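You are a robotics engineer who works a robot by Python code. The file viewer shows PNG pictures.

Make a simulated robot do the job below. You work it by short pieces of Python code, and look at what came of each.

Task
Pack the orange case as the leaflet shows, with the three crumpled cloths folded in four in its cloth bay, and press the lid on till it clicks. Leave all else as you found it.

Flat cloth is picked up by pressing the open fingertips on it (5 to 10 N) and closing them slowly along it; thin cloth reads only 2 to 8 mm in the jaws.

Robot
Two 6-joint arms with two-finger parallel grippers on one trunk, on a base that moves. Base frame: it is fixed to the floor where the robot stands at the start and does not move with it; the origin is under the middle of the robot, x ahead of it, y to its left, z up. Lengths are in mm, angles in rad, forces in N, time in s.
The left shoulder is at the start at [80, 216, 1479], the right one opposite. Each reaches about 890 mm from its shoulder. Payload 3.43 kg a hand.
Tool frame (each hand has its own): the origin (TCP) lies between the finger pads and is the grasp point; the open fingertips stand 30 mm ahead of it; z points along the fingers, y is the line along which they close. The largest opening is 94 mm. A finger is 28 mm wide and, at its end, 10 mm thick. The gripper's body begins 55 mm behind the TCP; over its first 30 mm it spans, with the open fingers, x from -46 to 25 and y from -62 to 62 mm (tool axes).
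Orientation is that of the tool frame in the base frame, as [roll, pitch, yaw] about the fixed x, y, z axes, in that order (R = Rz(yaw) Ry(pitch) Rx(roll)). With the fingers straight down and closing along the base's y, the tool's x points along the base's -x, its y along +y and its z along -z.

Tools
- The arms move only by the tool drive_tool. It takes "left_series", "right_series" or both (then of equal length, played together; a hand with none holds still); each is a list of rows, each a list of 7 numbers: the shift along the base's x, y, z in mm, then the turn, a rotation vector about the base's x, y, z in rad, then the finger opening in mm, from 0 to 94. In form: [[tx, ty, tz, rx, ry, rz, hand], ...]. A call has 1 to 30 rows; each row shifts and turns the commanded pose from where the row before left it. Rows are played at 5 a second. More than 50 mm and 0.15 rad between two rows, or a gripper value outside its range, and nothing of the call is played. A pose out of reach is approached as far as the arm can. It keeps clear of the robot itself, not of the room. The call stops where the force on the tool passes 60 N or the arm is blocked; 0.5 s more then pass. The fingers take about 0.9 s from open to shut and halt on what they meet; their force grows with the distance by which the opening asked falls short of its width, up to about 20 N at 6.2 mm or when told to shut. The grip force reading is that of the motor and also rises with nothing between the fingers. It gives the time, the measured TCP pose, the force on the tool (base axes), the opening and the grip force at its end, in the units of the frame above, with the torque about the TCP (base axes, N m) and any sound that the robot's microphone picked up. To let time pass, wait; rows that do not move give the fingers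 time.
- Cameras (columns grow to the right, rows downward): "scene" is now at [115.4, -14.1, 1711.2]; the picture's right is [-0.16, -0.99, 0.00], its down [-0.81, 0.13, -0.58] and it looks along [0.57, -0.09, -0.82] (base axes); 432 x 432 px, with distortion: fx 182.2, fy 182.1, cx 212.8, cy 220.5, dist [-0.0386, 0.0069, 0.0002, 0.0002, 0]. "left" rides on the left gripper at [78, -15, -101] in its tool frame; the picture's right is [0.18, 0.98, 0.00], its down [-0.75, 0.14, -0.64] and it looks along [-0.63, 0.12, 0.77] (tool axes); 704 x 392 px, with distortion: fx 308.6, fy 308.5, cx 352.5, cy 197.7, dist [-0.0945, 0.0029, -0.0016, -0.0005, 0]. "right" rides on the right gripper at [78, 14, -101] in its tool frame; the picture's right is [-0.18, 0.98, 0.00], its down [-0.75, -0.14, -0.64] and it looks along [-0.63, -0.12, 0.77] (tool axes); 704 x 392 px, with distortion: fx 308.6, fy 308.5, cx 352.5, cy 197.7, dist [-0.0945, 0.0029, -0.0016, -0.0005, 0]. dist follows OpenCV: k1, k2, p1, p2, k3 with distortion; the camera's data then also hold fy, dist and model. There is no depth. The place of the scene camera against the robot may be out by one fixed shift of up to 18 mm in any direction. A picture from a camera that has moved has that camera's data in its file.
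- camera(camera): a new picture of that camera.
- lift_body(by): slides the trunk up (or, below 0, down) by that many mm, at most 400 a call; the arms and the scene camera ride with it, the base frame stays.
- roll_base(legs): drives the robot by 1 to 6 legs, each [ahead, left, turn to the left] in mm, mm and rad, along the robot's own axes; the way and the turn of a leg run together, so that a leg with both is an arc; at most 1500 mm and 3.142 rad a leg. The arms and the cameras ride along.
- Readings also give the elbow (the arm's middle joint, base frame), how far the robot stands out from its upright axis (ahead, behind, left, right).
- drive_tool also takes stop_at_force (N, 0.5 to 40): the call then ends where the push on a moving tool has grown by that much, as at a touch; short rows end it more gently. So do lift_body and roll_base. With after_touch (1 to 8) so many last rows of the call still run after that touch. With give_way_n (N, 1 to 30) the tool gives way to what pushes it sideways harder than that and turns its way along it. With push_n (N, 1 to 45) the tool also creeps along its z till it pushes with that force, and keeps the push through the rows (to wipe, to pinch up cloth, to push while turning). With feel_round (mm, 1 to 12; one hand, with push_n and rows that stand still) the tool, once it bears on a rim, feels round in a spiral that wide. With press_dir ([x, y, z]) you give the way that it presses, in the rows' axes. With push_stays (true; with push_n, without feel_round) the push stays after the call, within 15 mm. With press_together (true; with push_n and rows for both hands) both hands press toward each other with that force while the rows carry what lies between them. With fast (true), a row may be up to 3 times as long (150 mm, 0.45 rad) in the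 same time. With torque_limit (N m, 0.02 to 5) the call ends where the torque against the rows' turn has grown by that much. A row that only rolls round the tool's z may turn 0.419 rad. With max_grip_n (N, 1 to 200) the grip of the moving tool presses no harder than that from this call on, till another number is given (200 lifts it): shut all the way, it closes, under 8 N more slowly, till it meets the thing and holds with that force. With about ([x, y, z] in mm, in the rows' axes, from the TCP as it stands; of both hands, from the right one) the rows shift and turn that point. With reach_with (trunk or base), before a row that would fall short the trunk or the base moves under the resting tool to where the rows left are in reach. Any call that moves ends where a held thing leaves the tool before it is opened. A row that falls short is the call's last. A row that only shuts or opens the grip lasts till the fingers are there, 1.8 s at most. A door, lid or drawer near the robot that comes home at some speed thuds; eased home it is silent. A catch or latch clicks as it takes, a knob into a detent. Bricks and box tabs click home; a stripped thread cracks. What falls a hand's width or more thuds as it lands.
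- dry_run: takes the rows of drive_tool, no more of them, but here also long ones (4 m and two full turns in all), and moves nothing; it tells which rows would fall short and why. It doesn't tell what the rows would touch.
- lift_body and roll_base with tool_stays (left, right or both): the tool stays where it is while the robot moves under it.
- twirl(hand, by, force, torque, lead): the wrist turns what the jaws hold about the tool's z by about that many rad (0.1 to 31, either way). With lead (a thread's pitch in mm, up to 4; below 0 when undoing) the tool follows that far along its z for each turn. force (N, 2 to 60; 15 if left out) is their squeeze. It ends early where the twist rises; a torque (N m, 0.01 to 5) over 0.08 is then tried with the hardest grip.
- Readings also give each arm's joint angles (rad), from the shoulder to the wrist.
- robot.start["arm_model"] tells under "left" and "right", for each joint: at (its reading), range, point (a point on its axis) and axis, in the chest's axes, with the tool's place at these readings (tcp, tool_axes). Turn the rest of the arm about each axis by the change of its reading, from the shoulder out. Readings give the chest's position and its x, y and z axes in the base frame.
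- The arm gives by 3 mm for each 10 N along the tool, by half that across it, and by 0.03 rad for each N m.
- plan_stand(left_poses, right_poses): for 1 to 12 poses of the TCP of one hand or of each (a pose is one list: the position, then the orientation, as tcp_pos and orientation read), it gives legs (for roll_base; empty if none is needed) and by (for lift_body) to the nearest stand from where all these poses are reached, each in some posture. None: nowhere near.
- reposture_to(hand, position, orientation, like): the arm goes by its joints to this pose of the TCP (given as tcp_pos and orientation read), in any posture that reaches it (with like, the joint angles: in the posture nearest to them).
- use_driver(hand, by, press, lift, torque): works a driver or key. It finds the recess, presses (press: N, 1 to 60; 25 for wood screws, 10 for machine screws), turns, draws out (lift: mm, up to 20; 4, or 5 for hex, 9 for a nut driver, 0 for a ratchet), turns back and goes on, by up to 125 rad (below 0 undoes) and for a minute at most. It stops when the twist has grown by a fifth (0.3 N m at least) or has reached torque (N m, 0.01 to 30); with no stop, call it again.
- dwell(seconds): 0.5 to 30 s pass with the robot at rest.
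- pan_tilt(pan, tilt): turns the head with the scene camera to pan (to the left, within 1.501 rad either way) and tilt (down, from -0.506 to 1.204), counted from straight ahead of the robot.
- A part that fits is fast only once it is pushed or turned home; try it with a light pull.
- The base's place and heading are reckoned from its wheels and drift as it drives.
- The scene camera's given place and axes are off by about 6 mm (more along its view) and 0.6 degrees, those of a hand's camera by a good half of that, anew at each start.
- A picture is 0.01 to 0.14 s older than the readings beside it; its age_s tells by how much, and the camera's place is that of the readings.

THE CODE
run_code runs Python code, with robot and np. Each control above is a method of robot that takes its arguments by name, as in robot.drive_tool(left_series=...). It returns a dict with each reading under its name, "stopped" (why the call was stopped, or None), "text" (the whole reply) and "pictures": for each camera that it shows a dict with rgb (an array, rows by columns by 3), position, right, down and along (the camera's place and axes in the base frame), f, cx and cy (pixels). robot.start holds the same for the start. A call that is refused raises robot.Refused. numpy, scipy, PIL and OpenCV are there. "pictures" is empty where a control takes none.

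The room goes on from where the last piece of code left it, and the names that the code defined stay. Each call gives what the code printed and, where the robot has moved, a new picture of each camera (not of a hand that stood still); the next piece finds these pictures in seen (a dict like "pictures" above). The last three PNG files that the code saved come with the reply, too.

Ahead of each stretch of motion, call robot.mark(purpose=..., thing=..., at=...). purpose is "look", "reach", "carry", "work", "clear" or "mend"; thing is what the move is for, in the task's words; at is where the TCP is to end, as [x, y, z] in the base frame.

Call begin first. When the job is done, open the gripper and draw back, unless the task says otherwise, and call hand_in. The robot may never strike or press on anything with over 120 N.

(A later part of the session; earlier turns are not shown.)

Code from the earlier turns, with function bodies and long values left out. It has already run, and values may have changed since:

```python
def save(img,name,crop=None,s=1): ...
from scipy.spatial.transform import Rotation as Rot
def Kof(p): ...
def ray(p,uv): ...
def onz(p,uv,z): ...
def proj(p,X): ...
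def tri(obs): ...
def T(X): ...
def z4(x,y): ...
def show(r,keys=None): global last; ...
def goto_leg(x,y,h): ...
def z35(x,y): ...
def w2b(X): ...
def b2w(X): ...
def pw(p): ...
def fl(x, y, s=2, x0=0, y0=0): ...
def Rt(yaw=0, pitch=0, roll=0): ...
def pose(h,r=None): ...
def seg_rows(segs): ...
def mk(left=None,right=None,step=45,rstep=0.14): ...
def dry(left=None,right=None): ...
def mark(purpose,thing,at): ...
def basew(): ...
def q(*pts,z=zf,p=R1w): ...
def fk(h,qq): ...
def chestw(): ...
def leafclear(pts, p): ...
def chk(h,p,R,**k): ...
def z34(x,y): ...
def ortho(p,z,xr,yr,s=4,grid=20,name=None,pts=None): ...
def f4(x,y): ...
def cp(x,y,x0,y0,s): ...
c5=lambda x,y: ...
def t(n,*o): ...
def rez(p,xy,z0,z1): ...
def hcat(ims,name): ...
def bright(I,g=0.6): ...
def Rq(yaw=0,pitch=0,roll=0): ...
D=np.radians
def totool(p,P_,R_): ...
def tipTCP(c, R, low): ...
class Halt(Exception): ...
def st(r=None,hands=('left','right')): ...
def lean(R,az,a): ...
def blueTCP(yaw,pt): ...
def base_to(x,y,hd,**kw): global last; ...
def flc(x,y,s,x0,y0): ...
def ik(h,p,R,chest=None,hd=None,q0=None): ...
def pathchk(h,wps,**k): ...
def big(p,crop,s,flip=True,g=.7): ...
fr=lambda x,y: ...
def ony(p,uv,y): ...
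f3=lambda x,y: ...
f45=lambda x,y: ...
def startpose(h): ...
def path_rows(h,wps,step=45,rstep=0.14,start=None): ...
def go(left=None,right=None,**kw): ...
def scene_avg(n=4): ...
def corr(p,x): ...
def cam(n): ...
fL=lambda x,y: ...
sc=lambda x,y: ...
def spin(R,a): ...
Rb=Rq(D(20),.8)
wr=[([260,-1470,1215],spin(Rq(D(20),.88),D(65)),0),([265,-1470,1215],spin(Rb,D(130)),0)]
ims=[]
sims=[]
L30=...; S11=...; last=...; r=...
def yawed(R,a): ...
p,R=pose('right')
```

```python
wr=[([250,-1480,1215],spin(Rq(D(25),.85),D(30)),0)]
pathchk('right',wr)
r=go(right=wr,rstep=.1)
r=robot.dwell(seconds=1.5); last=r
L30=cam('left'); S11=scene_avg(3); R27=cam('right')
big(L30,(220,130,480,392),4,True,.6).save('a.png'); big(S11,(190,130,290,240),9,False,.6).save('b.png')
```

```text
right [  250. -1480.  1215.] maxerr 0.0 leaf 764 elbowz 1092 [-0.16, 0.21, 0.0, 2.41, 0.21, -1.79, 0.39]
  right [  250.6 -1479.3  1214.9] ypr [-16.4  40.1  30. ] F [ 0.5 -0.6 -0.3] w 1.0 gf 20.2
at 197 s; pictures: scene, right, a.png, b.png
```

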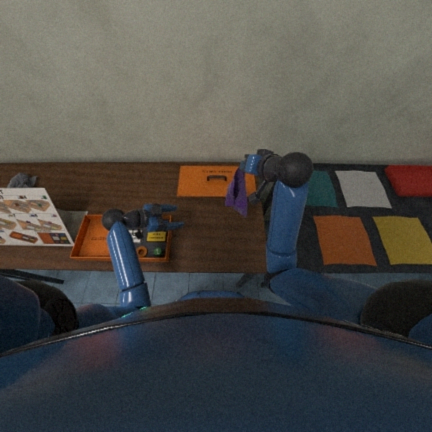

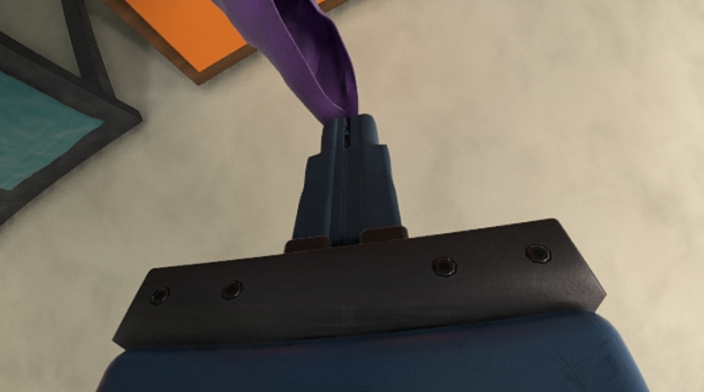

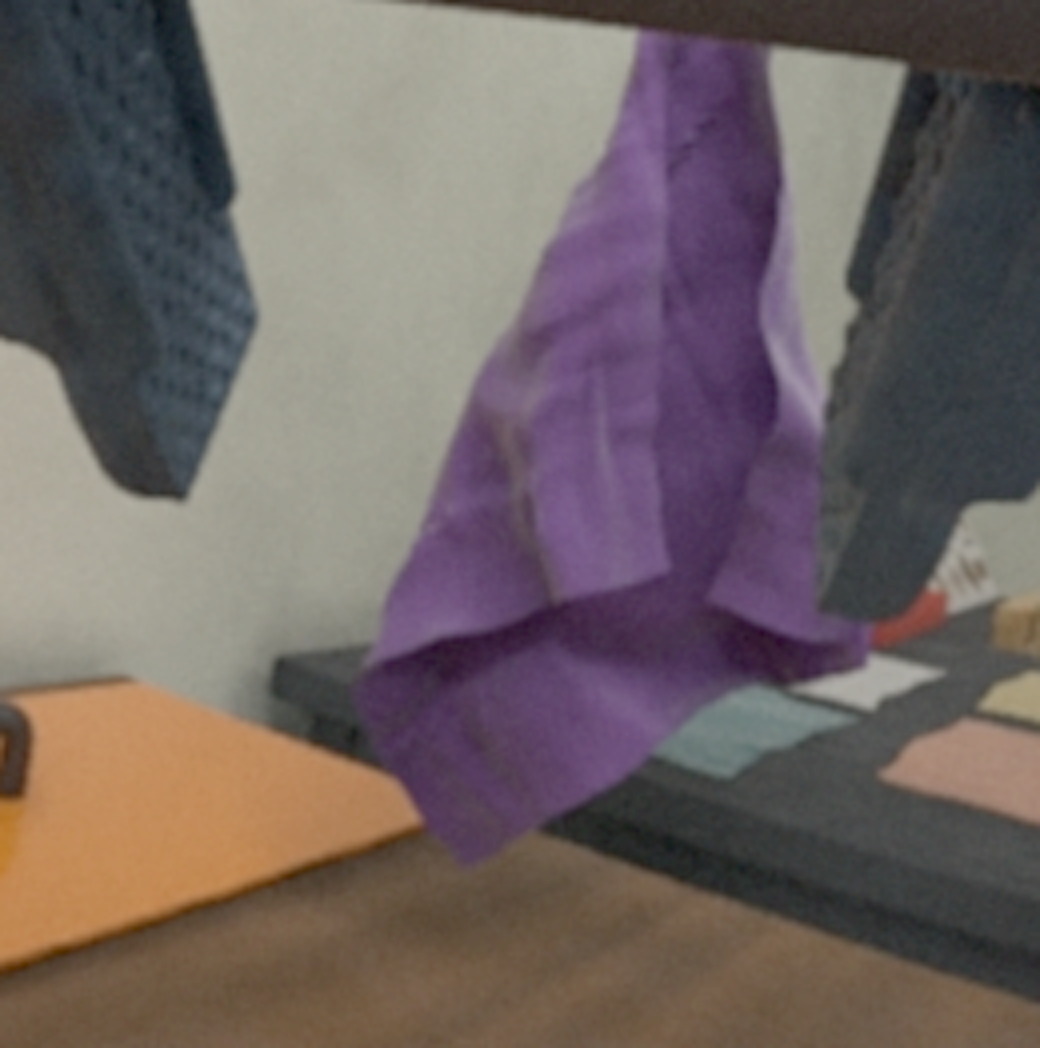

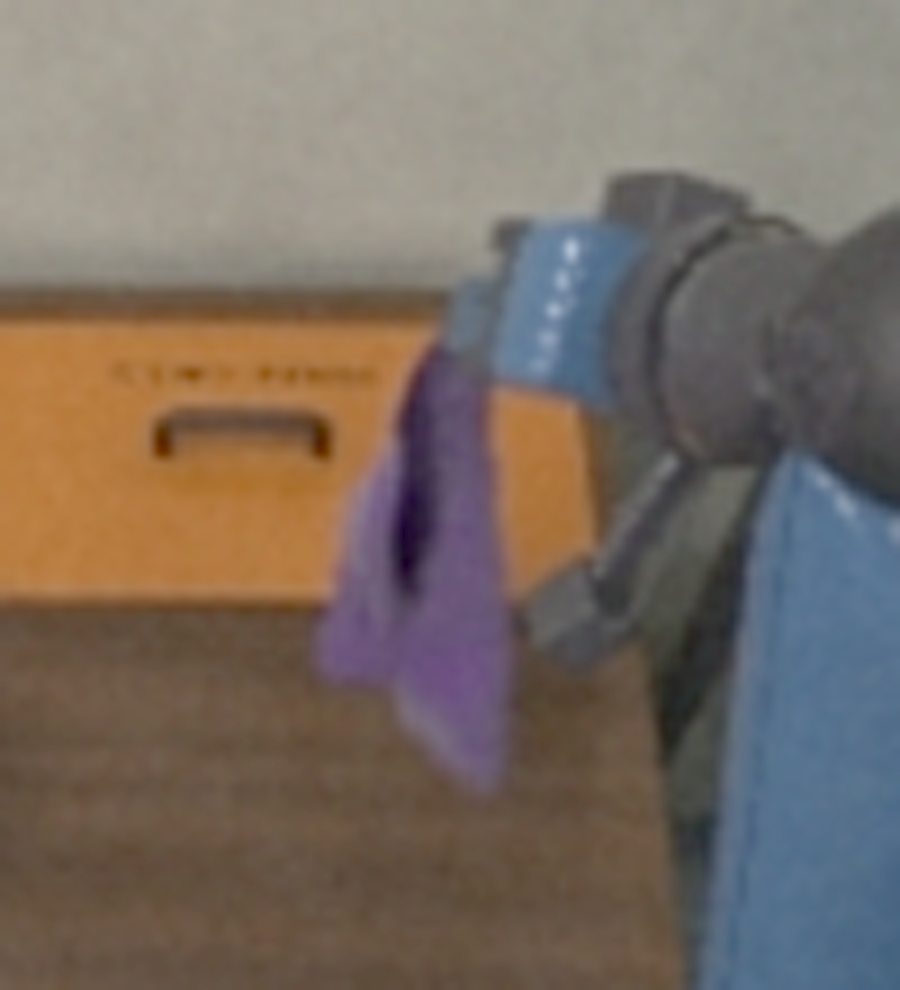

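```python
def epi(pa,a,pb,back,rng,axis=1):
    d=ray(pa,a)[0]; out=[]
    for y in rng:
        X=pa['position']+d*(y-pa['position'][axis])/d[axis]; out.append((np.round(X).tolist(),np.round(back(proj(pb,X)[0])).tolist()))
    return out
bs=lambda uv:(uv-[190,130]+.5)*9-.5
g=pose('right'); g=g[0]+30*g[1][:,2]; print(g)
for n,a in dict(P1=(668,570),P1fold=(552,603),P2=(710,600),nearfold=(868,650),farfold=(357,690),tip=(470,866)).items():
    print(n); 
    for X,uv in epi(L30,fL(*a),S11,bs,(-1400,-1425,-1450,-1475,-1500,-1525)): print('   ',X,uv,'%.0f'%np.linalg.norm(np.array(X)-g))
big(R27,(320,260,520,392),6,True,.55).save('a.png')
```

```text
[  271.2 -1469.7  1194.5]
P1
    [227.0, -1400.0, 978.0] [273.0, 713.0] 232
    [238.0, -1425.0, 975.0] [324.0, 697.0] 226
    [248.0, -1450.0, 972.0] [375.0, 682.0] 225
    [259.0, -1475.0, 969.0] [425.0, 667.0] 226
    [269.0, -1500.0, 966.0] [474.0, 652.0] 231
    [279.0, -1525.0, 963.0] [522.0, 638.0] 238
P1fold
    [258.0, -1400.0, 963.0] [271.0, 674.0] 242
    [272.0, -1425.0, 959.0] [320.0, 656.0] 240
    [285.0, -1450.0, 954.0] [369.0, 638.0] 242
    [298.0, -1475.0, 950.0] [416.0, 621.0] 246
    [311.0, -1500.0, 945.0] [462.0, 605.0] 254
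    [324.0, -1525.0, 941.0] [507.0, 589.0] 265
P2
    [215.0, -1400.0, 973.0] [273.0, 741.0] 239
    [224.0, -1425.0, 970.0] [325.0, 727.0] 234
    [234.0, -1450.0, 966.0] [376.0, 714.0] 232
    [243.0, -1475.0, 963.0] [425.0, 701.0] 233
    [253.0, -1500.0, 959.0] [474.0, 688.0] 238
    [262.0, -1525.0, 955.0] [522.0, 675.0] 246
nearfold
    [175.0, -1400.0, 970.0] [274.0, 820.0] 254
    [181.0, -1425.0, 966.0] [327.0, 812.0] 250
    [187.0, -1450.0, 962.0] [379.0, 804.0] 248
    [193.0, -1475.0, 958.0] [431.0, 796.0] 249
    [199.0, -1500.0, 955.0] [481.0, 789.0] 252
    [205.0, -1525.0, 951.0] [531.0, 782.0] 258
farfold
    [316.0, -1400.0, 925.0] [266.0, 618.0] 282
    [334.0, -1425.0, 917.0] [312.0, 598.0] 288
    [352.0, -1450.0, 910.0] [356.0, 578.0] 296
    [370.0, -1475.0, 902.0] [399.0, 559.0] 309
    [388.0, -1500.0, 895.0] [440.0, 541.0] 323
    [406.0, -1525.0, 887.0] [480.0, 523.0] 340
tip
    [271.0, -1400.0, 890.0] [266.0, 727.0] 312
    [285.0, -1425.0, 879.0] [311.0, 714.0] 319
    [299.0, -1450.0, 869.0] [355.0, 702.0] 327
    [313.0, -1475.0, 858.0] [397.0, 690.0] 339
    [327.0, -1500.0, 847.0] [437.0, 678.0] 353
    [341.0, -1525.0, 837.0] [476.0, 667.0] 368
at 197 s; pictures: a.png
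```

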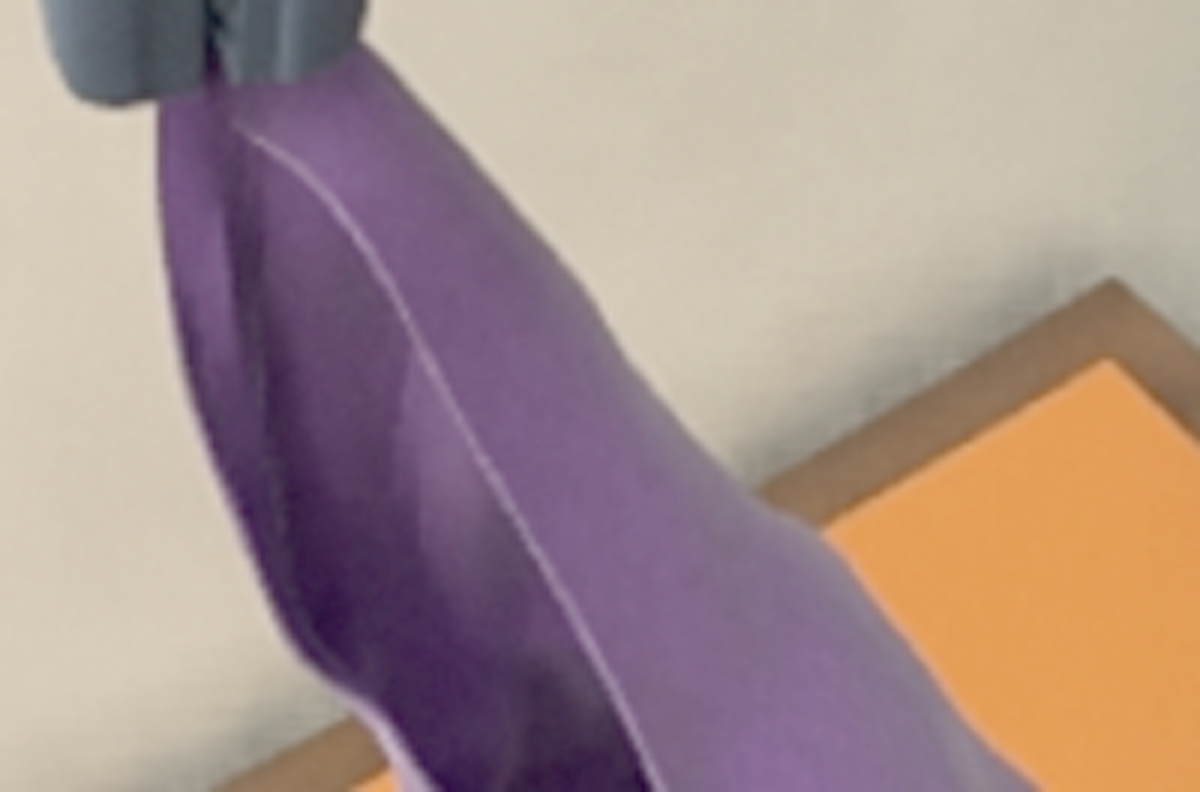

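```python
wr=[([200,-1400,1205],spin(Rq(D(12),.88),D(30)),0),([170,-1320,1170],spin(Rq(D(2),.85),D(30)),0)]
wl=[([130,-1130,1020],Rq(D(-45),.7),45),([110,-1100,1010],Rq(D(-30),.5),45)]
wr2=[([180,-1370,1090],spin(Rq(D(0),.75),D(30)),0),([210,-1490,975],spin(Rq(D(0),.5),D(30)),0),([235,-1585,885],spin(Rq(D(0),.3),D(30)),0)]
pathchk('right',wr+wr2); pathchk('left',wl)
mark('work','the purple cloth',[235,-1585,885])
r=go(right=wr,left=wl,step=20)
L31=cam('left'); S12=cam('scene')
r=go(right=wr2,step=25)
L32=cam('left'); S13=scene_avg(3); R28=cam('right')
big(S13,(160,170,290,280),8,False,.6).save('b.png'); big(L32,(300,140,704,392),3.4).save('a.png')
```

```text
right [  200. -1400.  1205.] maxerr 0.0 leaf 696 elbowz 1084 [-0.6, 0.13, 0.0, 2.46, -0.31, -1.74, 0.73]
right [  170. -1320.  1170.] maxerr 0.0 leaf 616 elbowz 1085 [-0.92, 0.18, 0.0, 2.25, -0.64, -1.76, 1.07]
right [  180. -1370.  1090.] maxerr 0.0 leaf 630 elbowz 1077 [-0.78, 0.02, 0.0, 2.2, -0.5, -1.63, 1.12]
right [  210. -1490.   975.] maxerr 0.0 leaf 687 elbowz 1074 [-0.33, -0.08, 0.0, 2.03, -0.16, -1.47, 0.84]
right [  235. -1585.   885.] maxerr 0.0 leaf 807 elbowz 1075 [-0.02, 0.01, 0.0, 1.69, -0.01, -1.4, 0.55]
left [  130. -1130.  1020.] maxerr 0.0 leaf 383 elbowz 1075 [0.51, -0.23, 0.0, 2.23, 0.68, -1.73, -1.09]
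left [  110. -1100.  1010.] maxerr 0.0 leaf 395 elbowz 1078 [0.48, -0.27, 0.0, 2.31, 0.42, -1.74, -0.87]
  left [  109.9 -1100.5  1009.9] ypr [-30.1  28.8   0.4] F [-1.2  0.8  0.7] w 45.3 gf 0.1
  right [  169.8 -1320.4  1170.3] ypr [-39.2  40.6  29.7] F [ 0.7 -0.6 -0.1] w 1.0 gf 19.8
  right [  234.1 -1585.2   884.9] ypr [-30.7  15.1   8.8] F [-0.2  1.3  1.1] w 1.0 gf 20.2
at 205 s; pictures: scene, right, left, b.png, a.png
```

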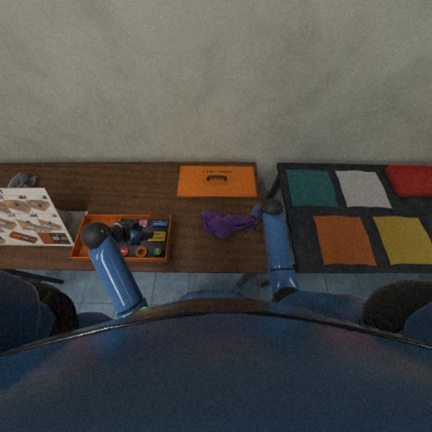

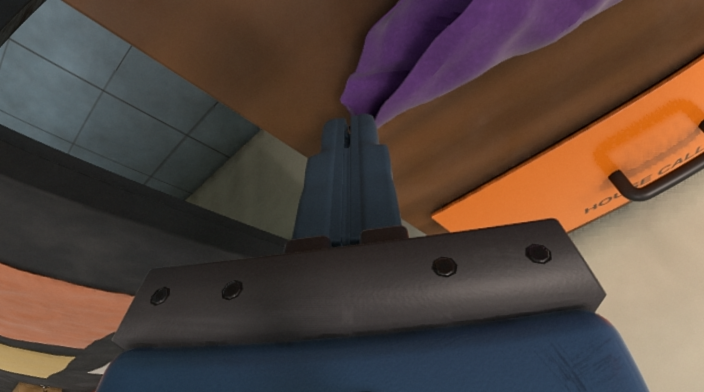

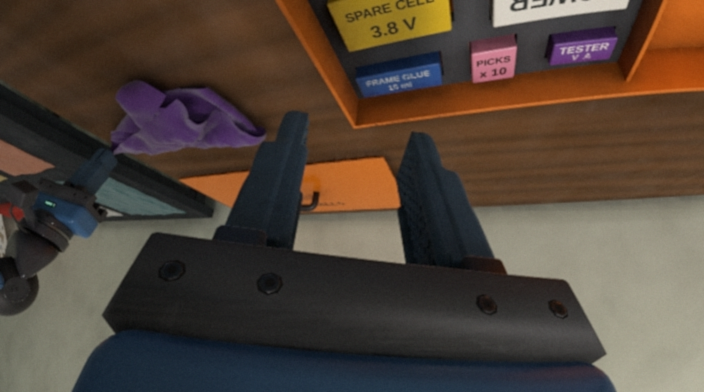

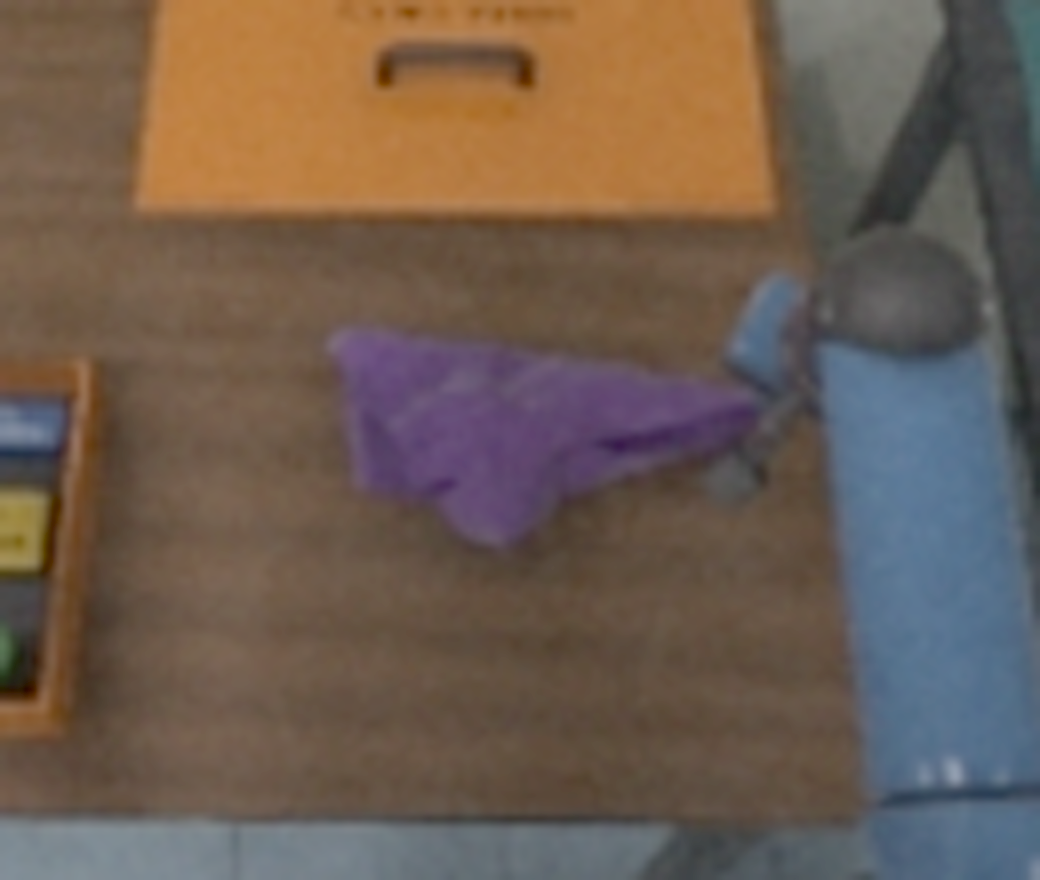

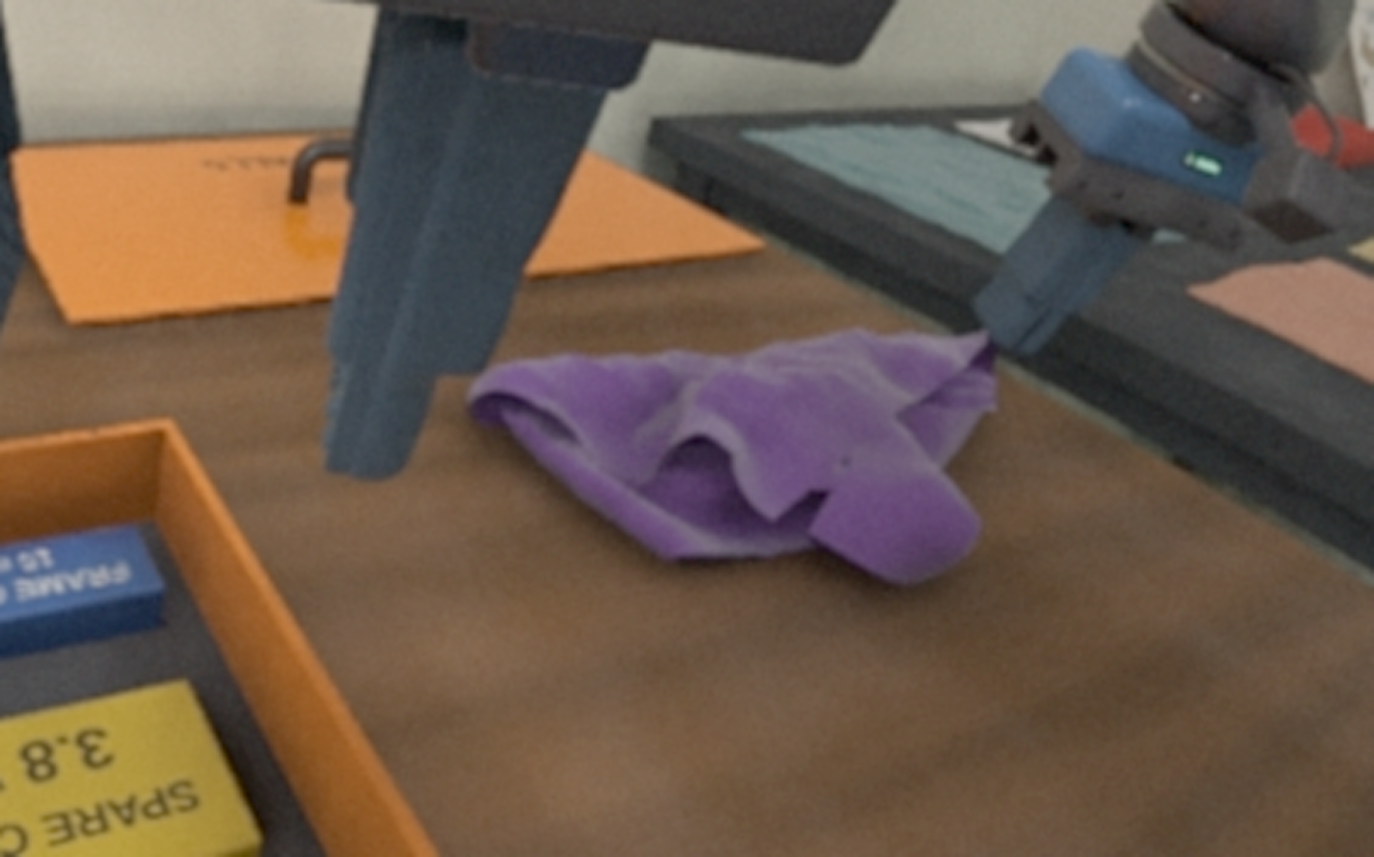

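```python
mark('reach','the purple cloth, second corner',[160,-1400,855])
r=go(left=[([135,-1385,925],Rq(D(-15),.25),50)])
L33=cam('left')
big(L33,(200,150,560,392),4,True,.6).save('a.png')
bright(ortho(L33,828,(100,320),(-1520,-1280),s=4.5,grid=10)).save('b.png')
```

```text
left [  135.3 -1386.3   924.6] ypr [-14.7  14.1   0.3] F [-0.8 -0.5 -0.7] w 50.3 gf 0.1
at 207 s; pictures: scene, left, a.png, b.png
```

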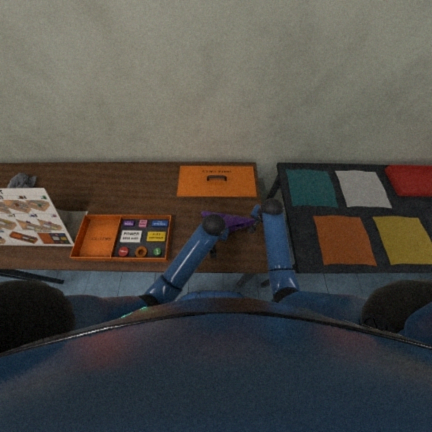

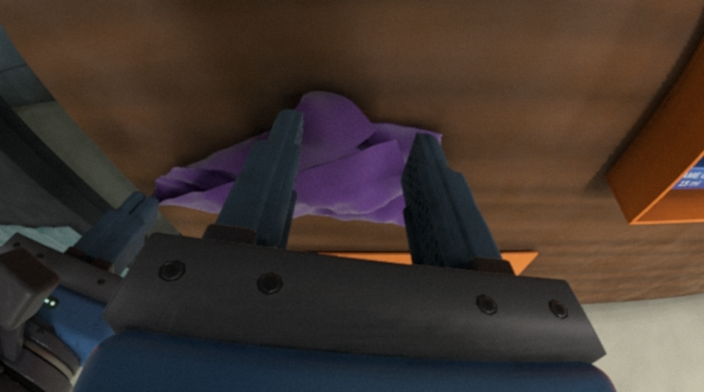

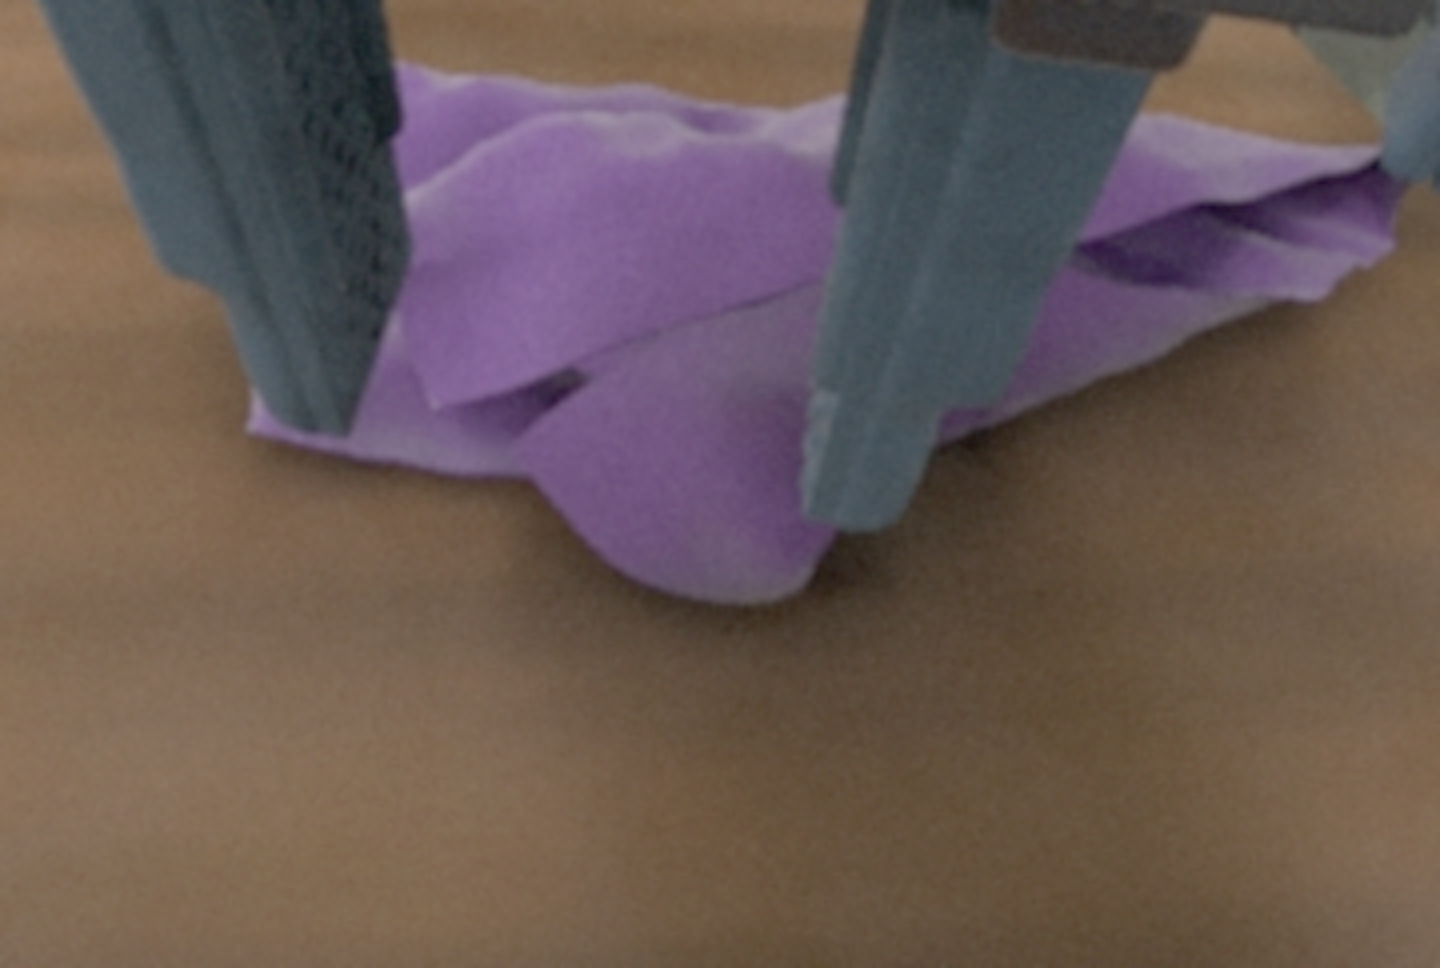

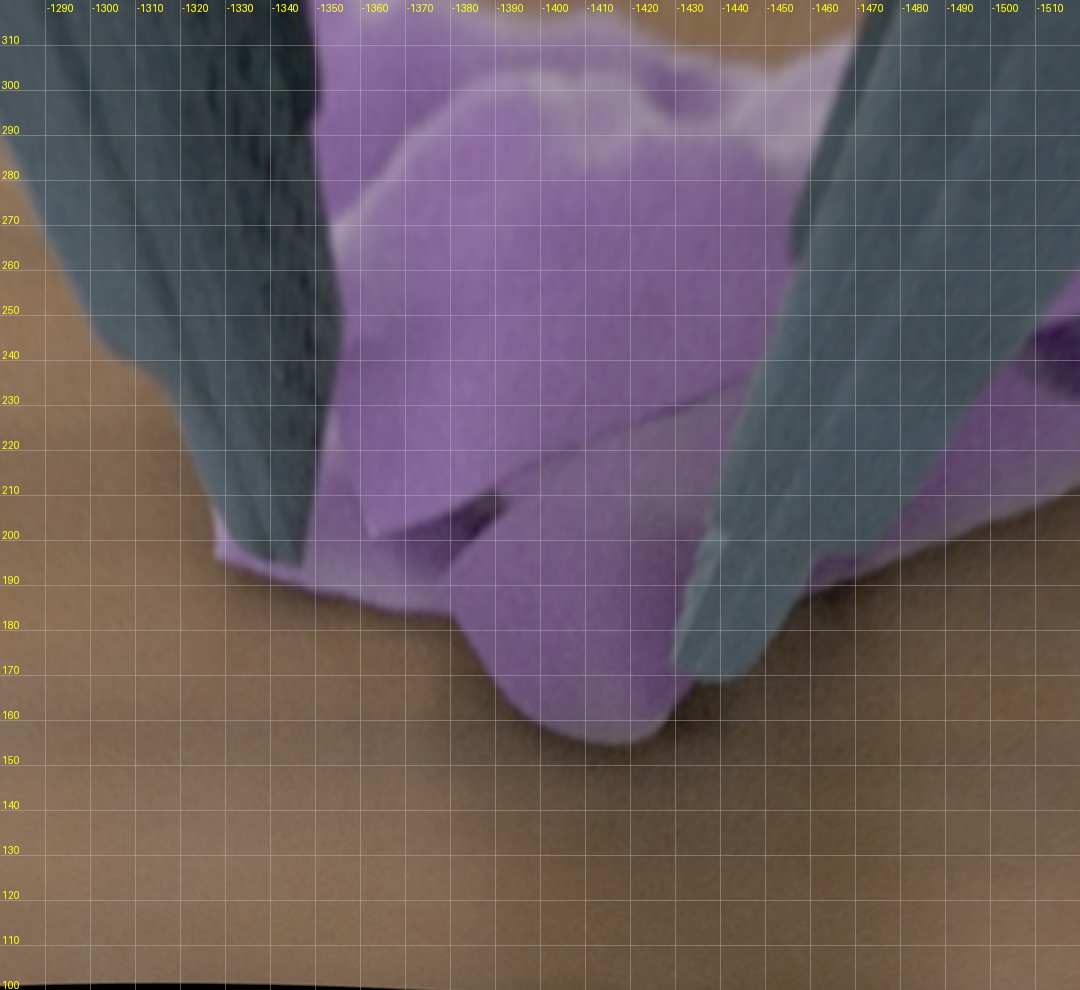

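```python
a32=lambda x,y:fl(x,y,3.4,300,140); a33=lambda x,y:fl(x,y,4,200,150)
P1=t('P1',(L32,a32(772,521)),(L33,a33(435,408)))
t('P2',(L32,a32(808,533)),(L33,a33(508,450)))
t('tip',(L32,a32(675,560)),(L33,a33(246,433)))
t('cross',(L32,a32(833,491)),(L33,a33(595,377)))
g=pose('right'); g=g[0]+30*g[1][:,2]; print(g,np.linalg.norm(g-P1))
```

```text
P1 [  185. -1364.   844.] [0.6 0.6]
P2 [  178.4 -1376.6   840.5] [0.4 0.4]
tip [  191.3 -1328.8   831.5] [0.8 0.8]
cross [  184.2 -1391.6   851.2] [0.9 0.9]
[  243.4 -1585.6   856.1] 229.4942737518244
at 207 s; pictures: none, as the robot has not moved
```

```python
Rp=Rq(D(-102),0)
wl=[([191,-1360,905],Rp,44),([191,-1360,863],Rp,44,3)]
pathchk('left',wl)
r=go(left=wl)
L34=cam('left'); big(L34,(230,170,480,370),5,True,.6).save('a.png')
```

```text
left [  191. -1360.   905.] maxerr 0.0 leaf 586 elbowz 1076 [-0.48, 0.2, 0.0, 1.55, -0.0, -1.75, -1.3]
left [  191. -1360.   863.] maxerr 0.0 leaf 586 elbowz 1090 [-0.48, 0.2, 0.0, 1.42, -0.0, -1.62, -1.3]
  left [  190.9 -1358.5   863.4] ypr [-102.     0.3   -0.4] F [-0.6 -0.3  0. ] w 44.3 gf 0.1
at 211 s; pictures: scene, left, a.png
```

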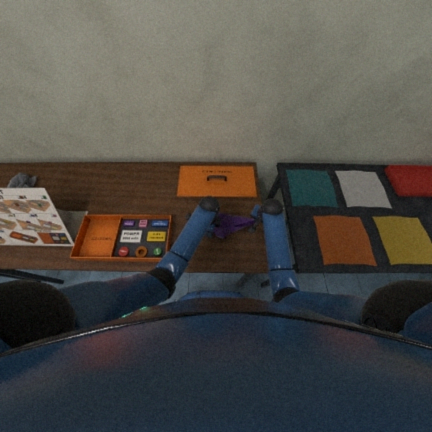

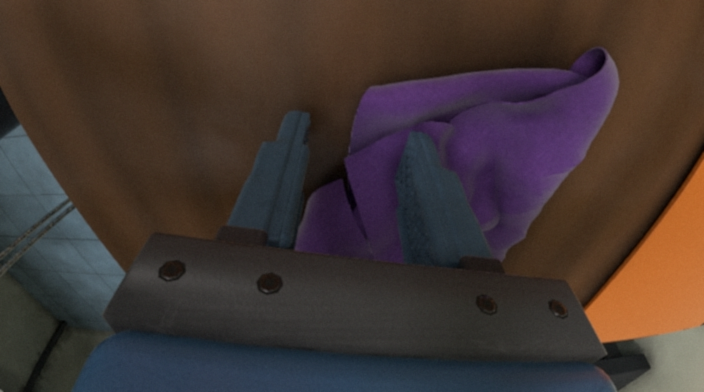

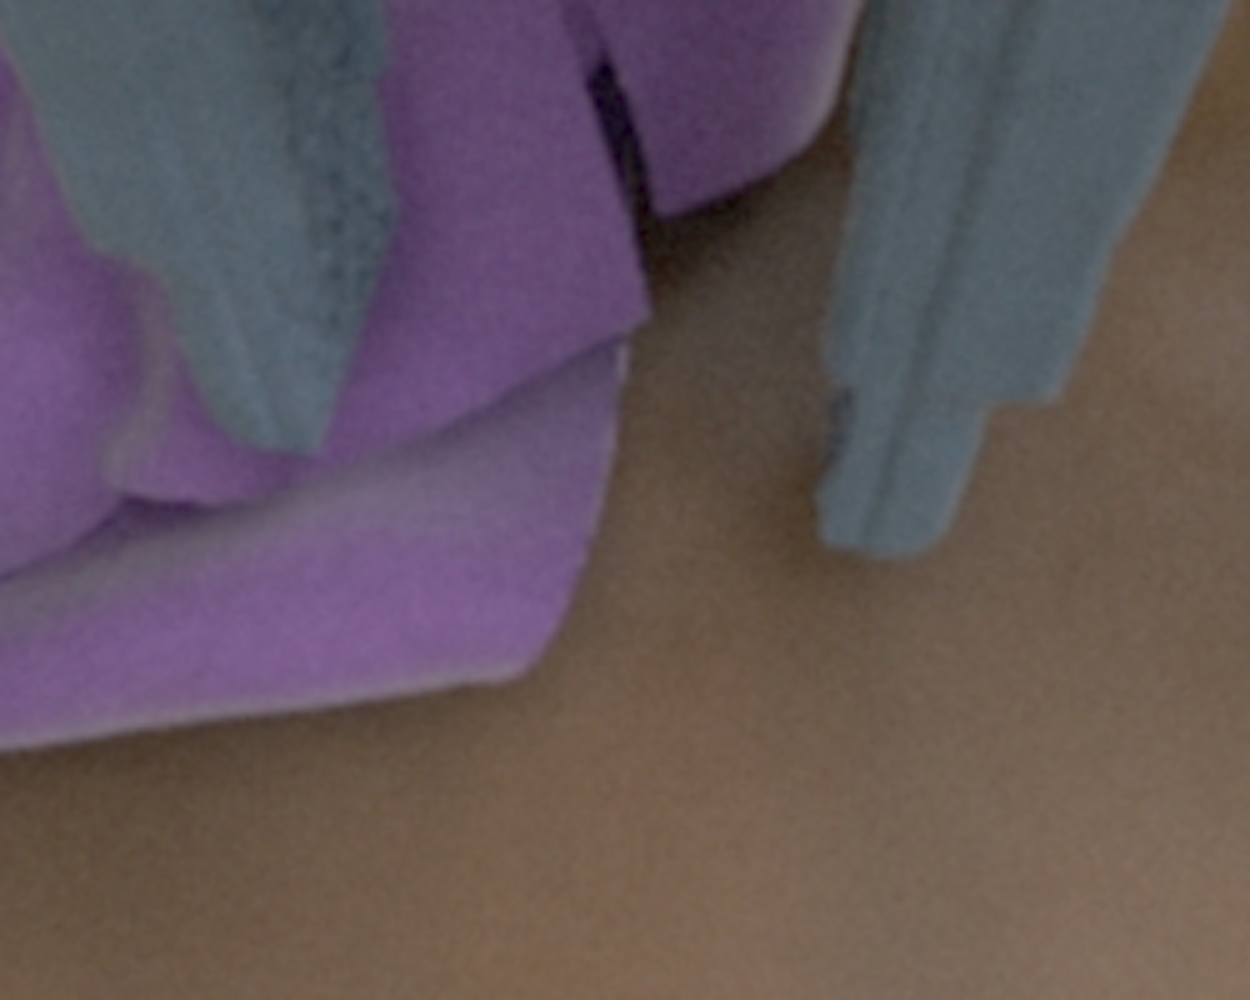

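```python
r=go(left=[(None,None,30),(None,None,15),(None,None,0)],max_grip_n=200)
L35=cam('left'); p,_=pose('left')
r=go(left=[(p+[0,-10,45],None,0,3)])
L36=cam('left'); S14=scene_avg(3)
hcat([big(x,(230,170,480,370),3,True,.6) for x in (L35,L36)],'a.png'); big(S14,(160,170,290,280),8,False,.6).save('b.png')
```

```text
left [  191.2 -1358.5   863.8] ypr [-102.     0.4   -0.4] F [-0.2 -0.2  0.3] w 0.0 gf 14.6
  left [  190.7 -1368.6   908.7] ypr [-102.     0.3   -0.4] F [-0.4  0.3 -0.6] w 0.0 gf 13.7
at 213 s; pictures: scene, left, a.png, b.png
```

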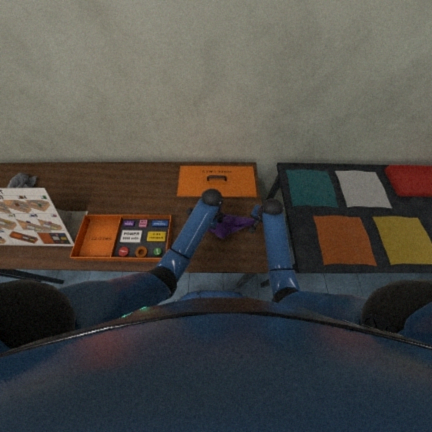

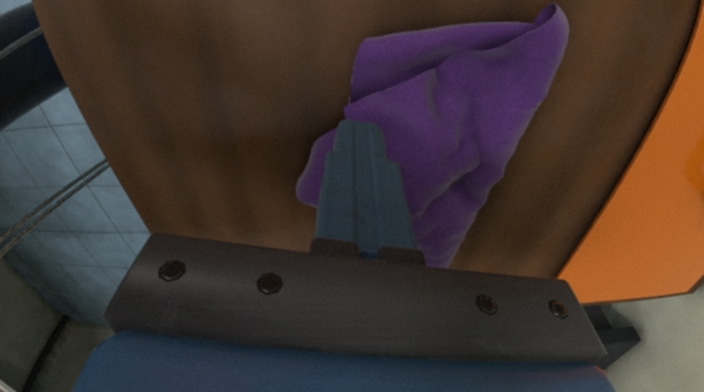

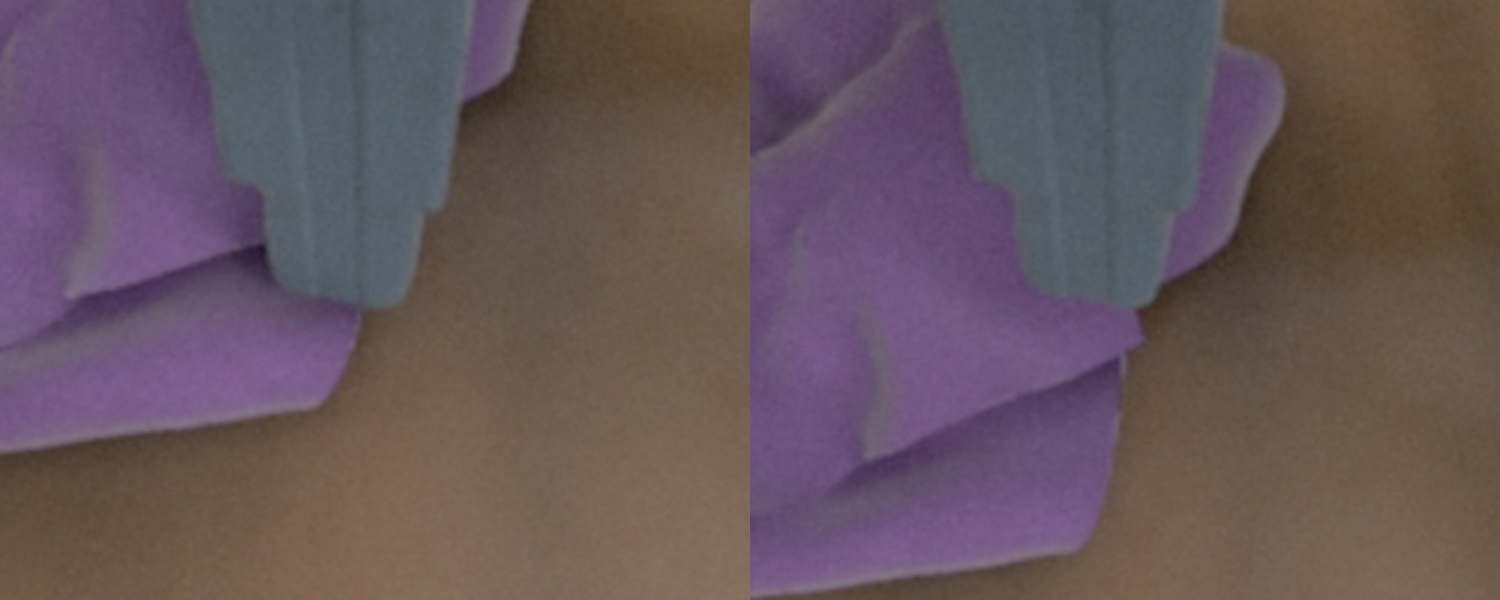

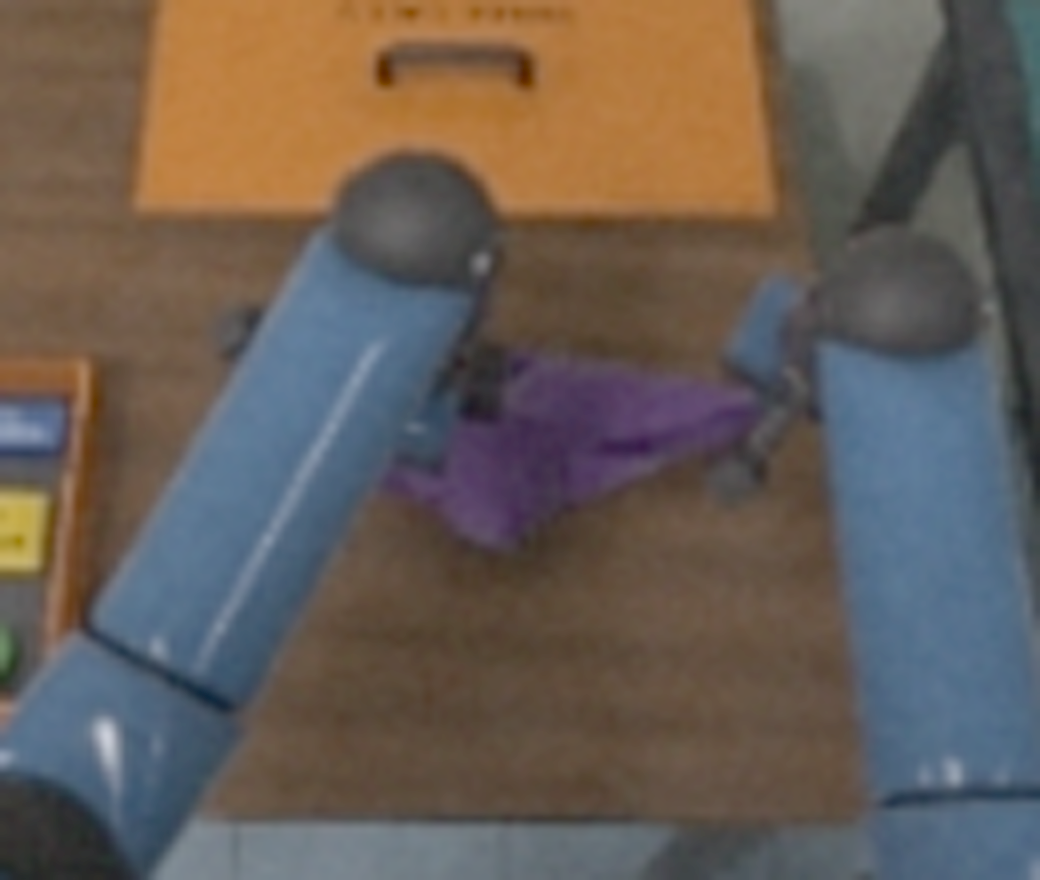

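```python
def scoopR(az,rho,side):
    # fingers lean by rho toward azimuth az, jaws close in that upright plane; side=-1: camera on the left of the way, +1: on its right
    return lean(Rq(az+side*np.pi/2),az,rho)
def lowtip(R,w,p):
    # inner edge of the lower finger's tip
    s=-np.sign(R[2,1]); return p+30*R[:,2]+s*w/2*R[:,1]
def TCPfor(R,w,tip): return np.array(tip,float)-lowtip(R,w,np.zeros(3))
az=D(-15); Rs=scoopR(az,D(48),-1); e=np.array([np.cos(az),np.sin(az),0])
pre=TCPfor(Rs,36,np.array([185,-1361,838.])-22*e); print(pre)
wl=[(pre+[5,0,35],scoopR(az,D(30),-1),36),(pre,Rs,36,2)]
pathchk('left',wl)
mark('mend','the purple cloth, second corner',pre+40*e)
r=go(left=wl)
L37=cam('left'); big(L37,(230,170,480,370),5,True,.6).save('a.png'); big(L36,(280,220,420,340),7,True,.6).save('b.png')
```

```text
[  153.8 -1352.7   871.5]
left [  158.8 -1352.7   906.5] maxerr 0.0 leaf 587 elbowz 1075 [-0.59, -0.16, 0.0, 1.88, -0.17, -1.22, -1.23]
left [  153.8 -1352.7   871.5] maxerr 0.0 leaf 587 elbowz 1077 [-0.66, -0.28, 0.0, 1.74, -0.45, -0.72, -0.94]
  left [  153.3 -1353.1   870.4] ypr [-104.8   -0.3   48.1] F [-1.  -0.1  0.8] w 36.0 gf 0.1
at 215 s; pictures: scene, left, a.png, b.png
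```

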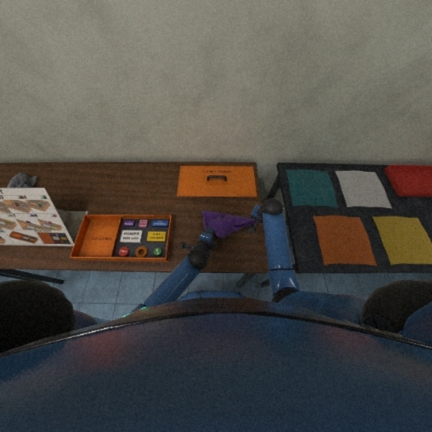

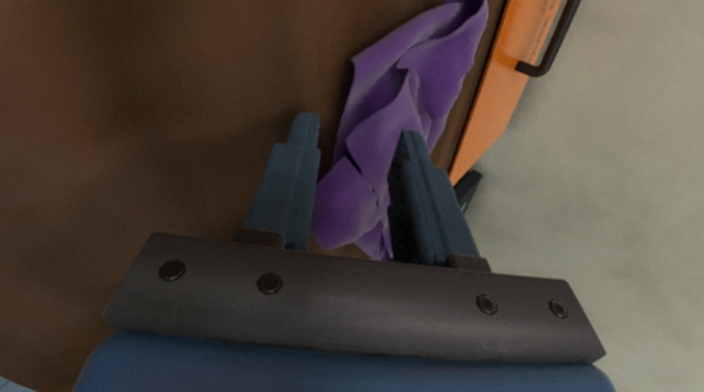

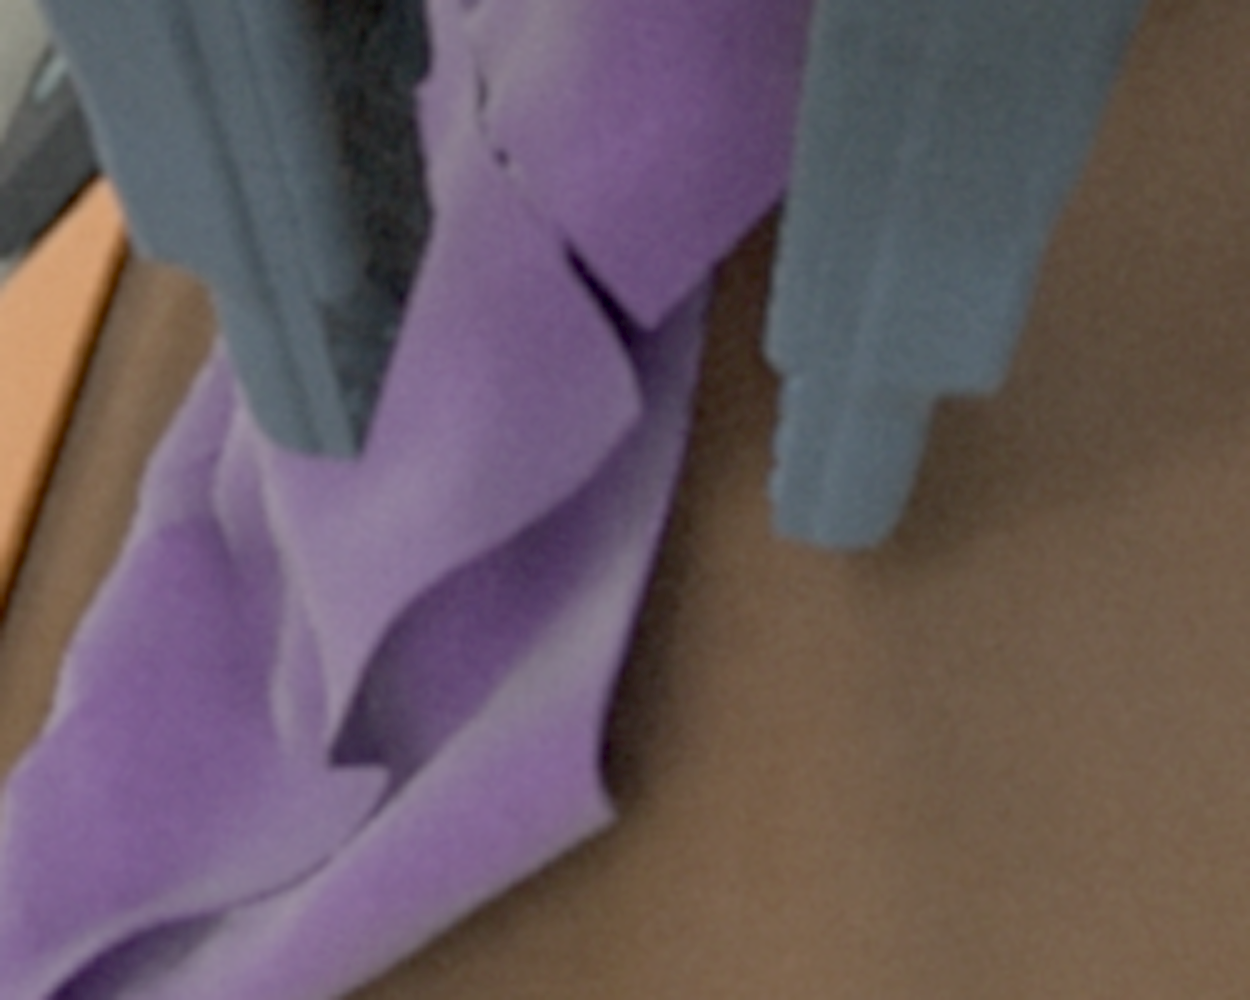

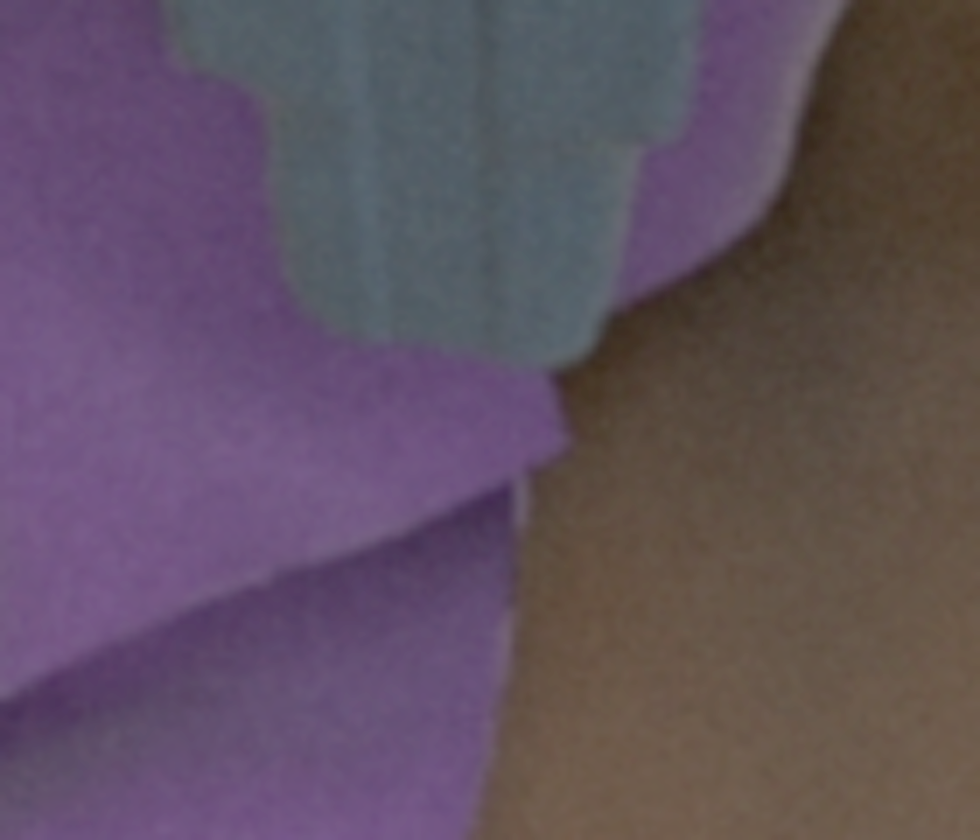

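```python
a37=lambda x,y:fl(x,y,5,230,170); a36=lambda x,y:fl(x,y,7,280,220)
P1=t('P1',(L37,a37(640,410)),(L36,a36(570,445)))
t('tip',(L37,a37(615,820)),(L36,(368,39)))
print(lowtip(pose('left')[1],36,pose('left')[0]))
# lower layer's edge: intersect the two views' planes
for a in [(690,400),(640,590)]:
    for z in (825,830,835): X=onz(L37,a37(*a),z); print(a,X,np.round((np.array([703,391])-proj(L36,X)[0]-[280,220]+.5)*7))
```

```text
P1 [  184.7 -1365.5   837.4] [0.1 0.1]
tip [  200.5 -1329.5   826.2] [0.4 0.4]
[  163.4 -1355.6   837. ]
(690, 400) [  188.9 -1376.9   825. ] [516. 385.]
(690, 400) [  184.1 -1371.1   830. ] [572. 419.]
(690, 400) [  179.4 -1365.2   835. ] [632. 457.]
(640, 590) [  197.8 -1355.    825. ] [420. 620.]
(640, 590) [  192.7 -1350.3   830. ] [481. 655.]
(640, 590) [  187.5 -1345.5   835. ] [547. 691.]
at 215 s; pictures: none, as the robot has not moved
```

```python
c0=np.array([185,-1361,831.])
wl=[(TCPfor(Rs,36,c0-10*e),Rs,36,2),(TCPfor(Rs,36,c0+6*e),Rs,36,2),(TCPfor(Rs,36,c0+20*e+[0,0,4]),Rs,36,2)]
r=go(left=wl)
L38=cam('left'); big(L38,(230,170,480,370),5,True,.6).save('a.png')
```

```text
left [  195.  -1362.8   869. ] ypr [-105.2    0.1   47.7] F [-2.2 -0.1  0.2] w 36.0 gf 0.1
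at 216 s; pictures: scene, left, a.png
```

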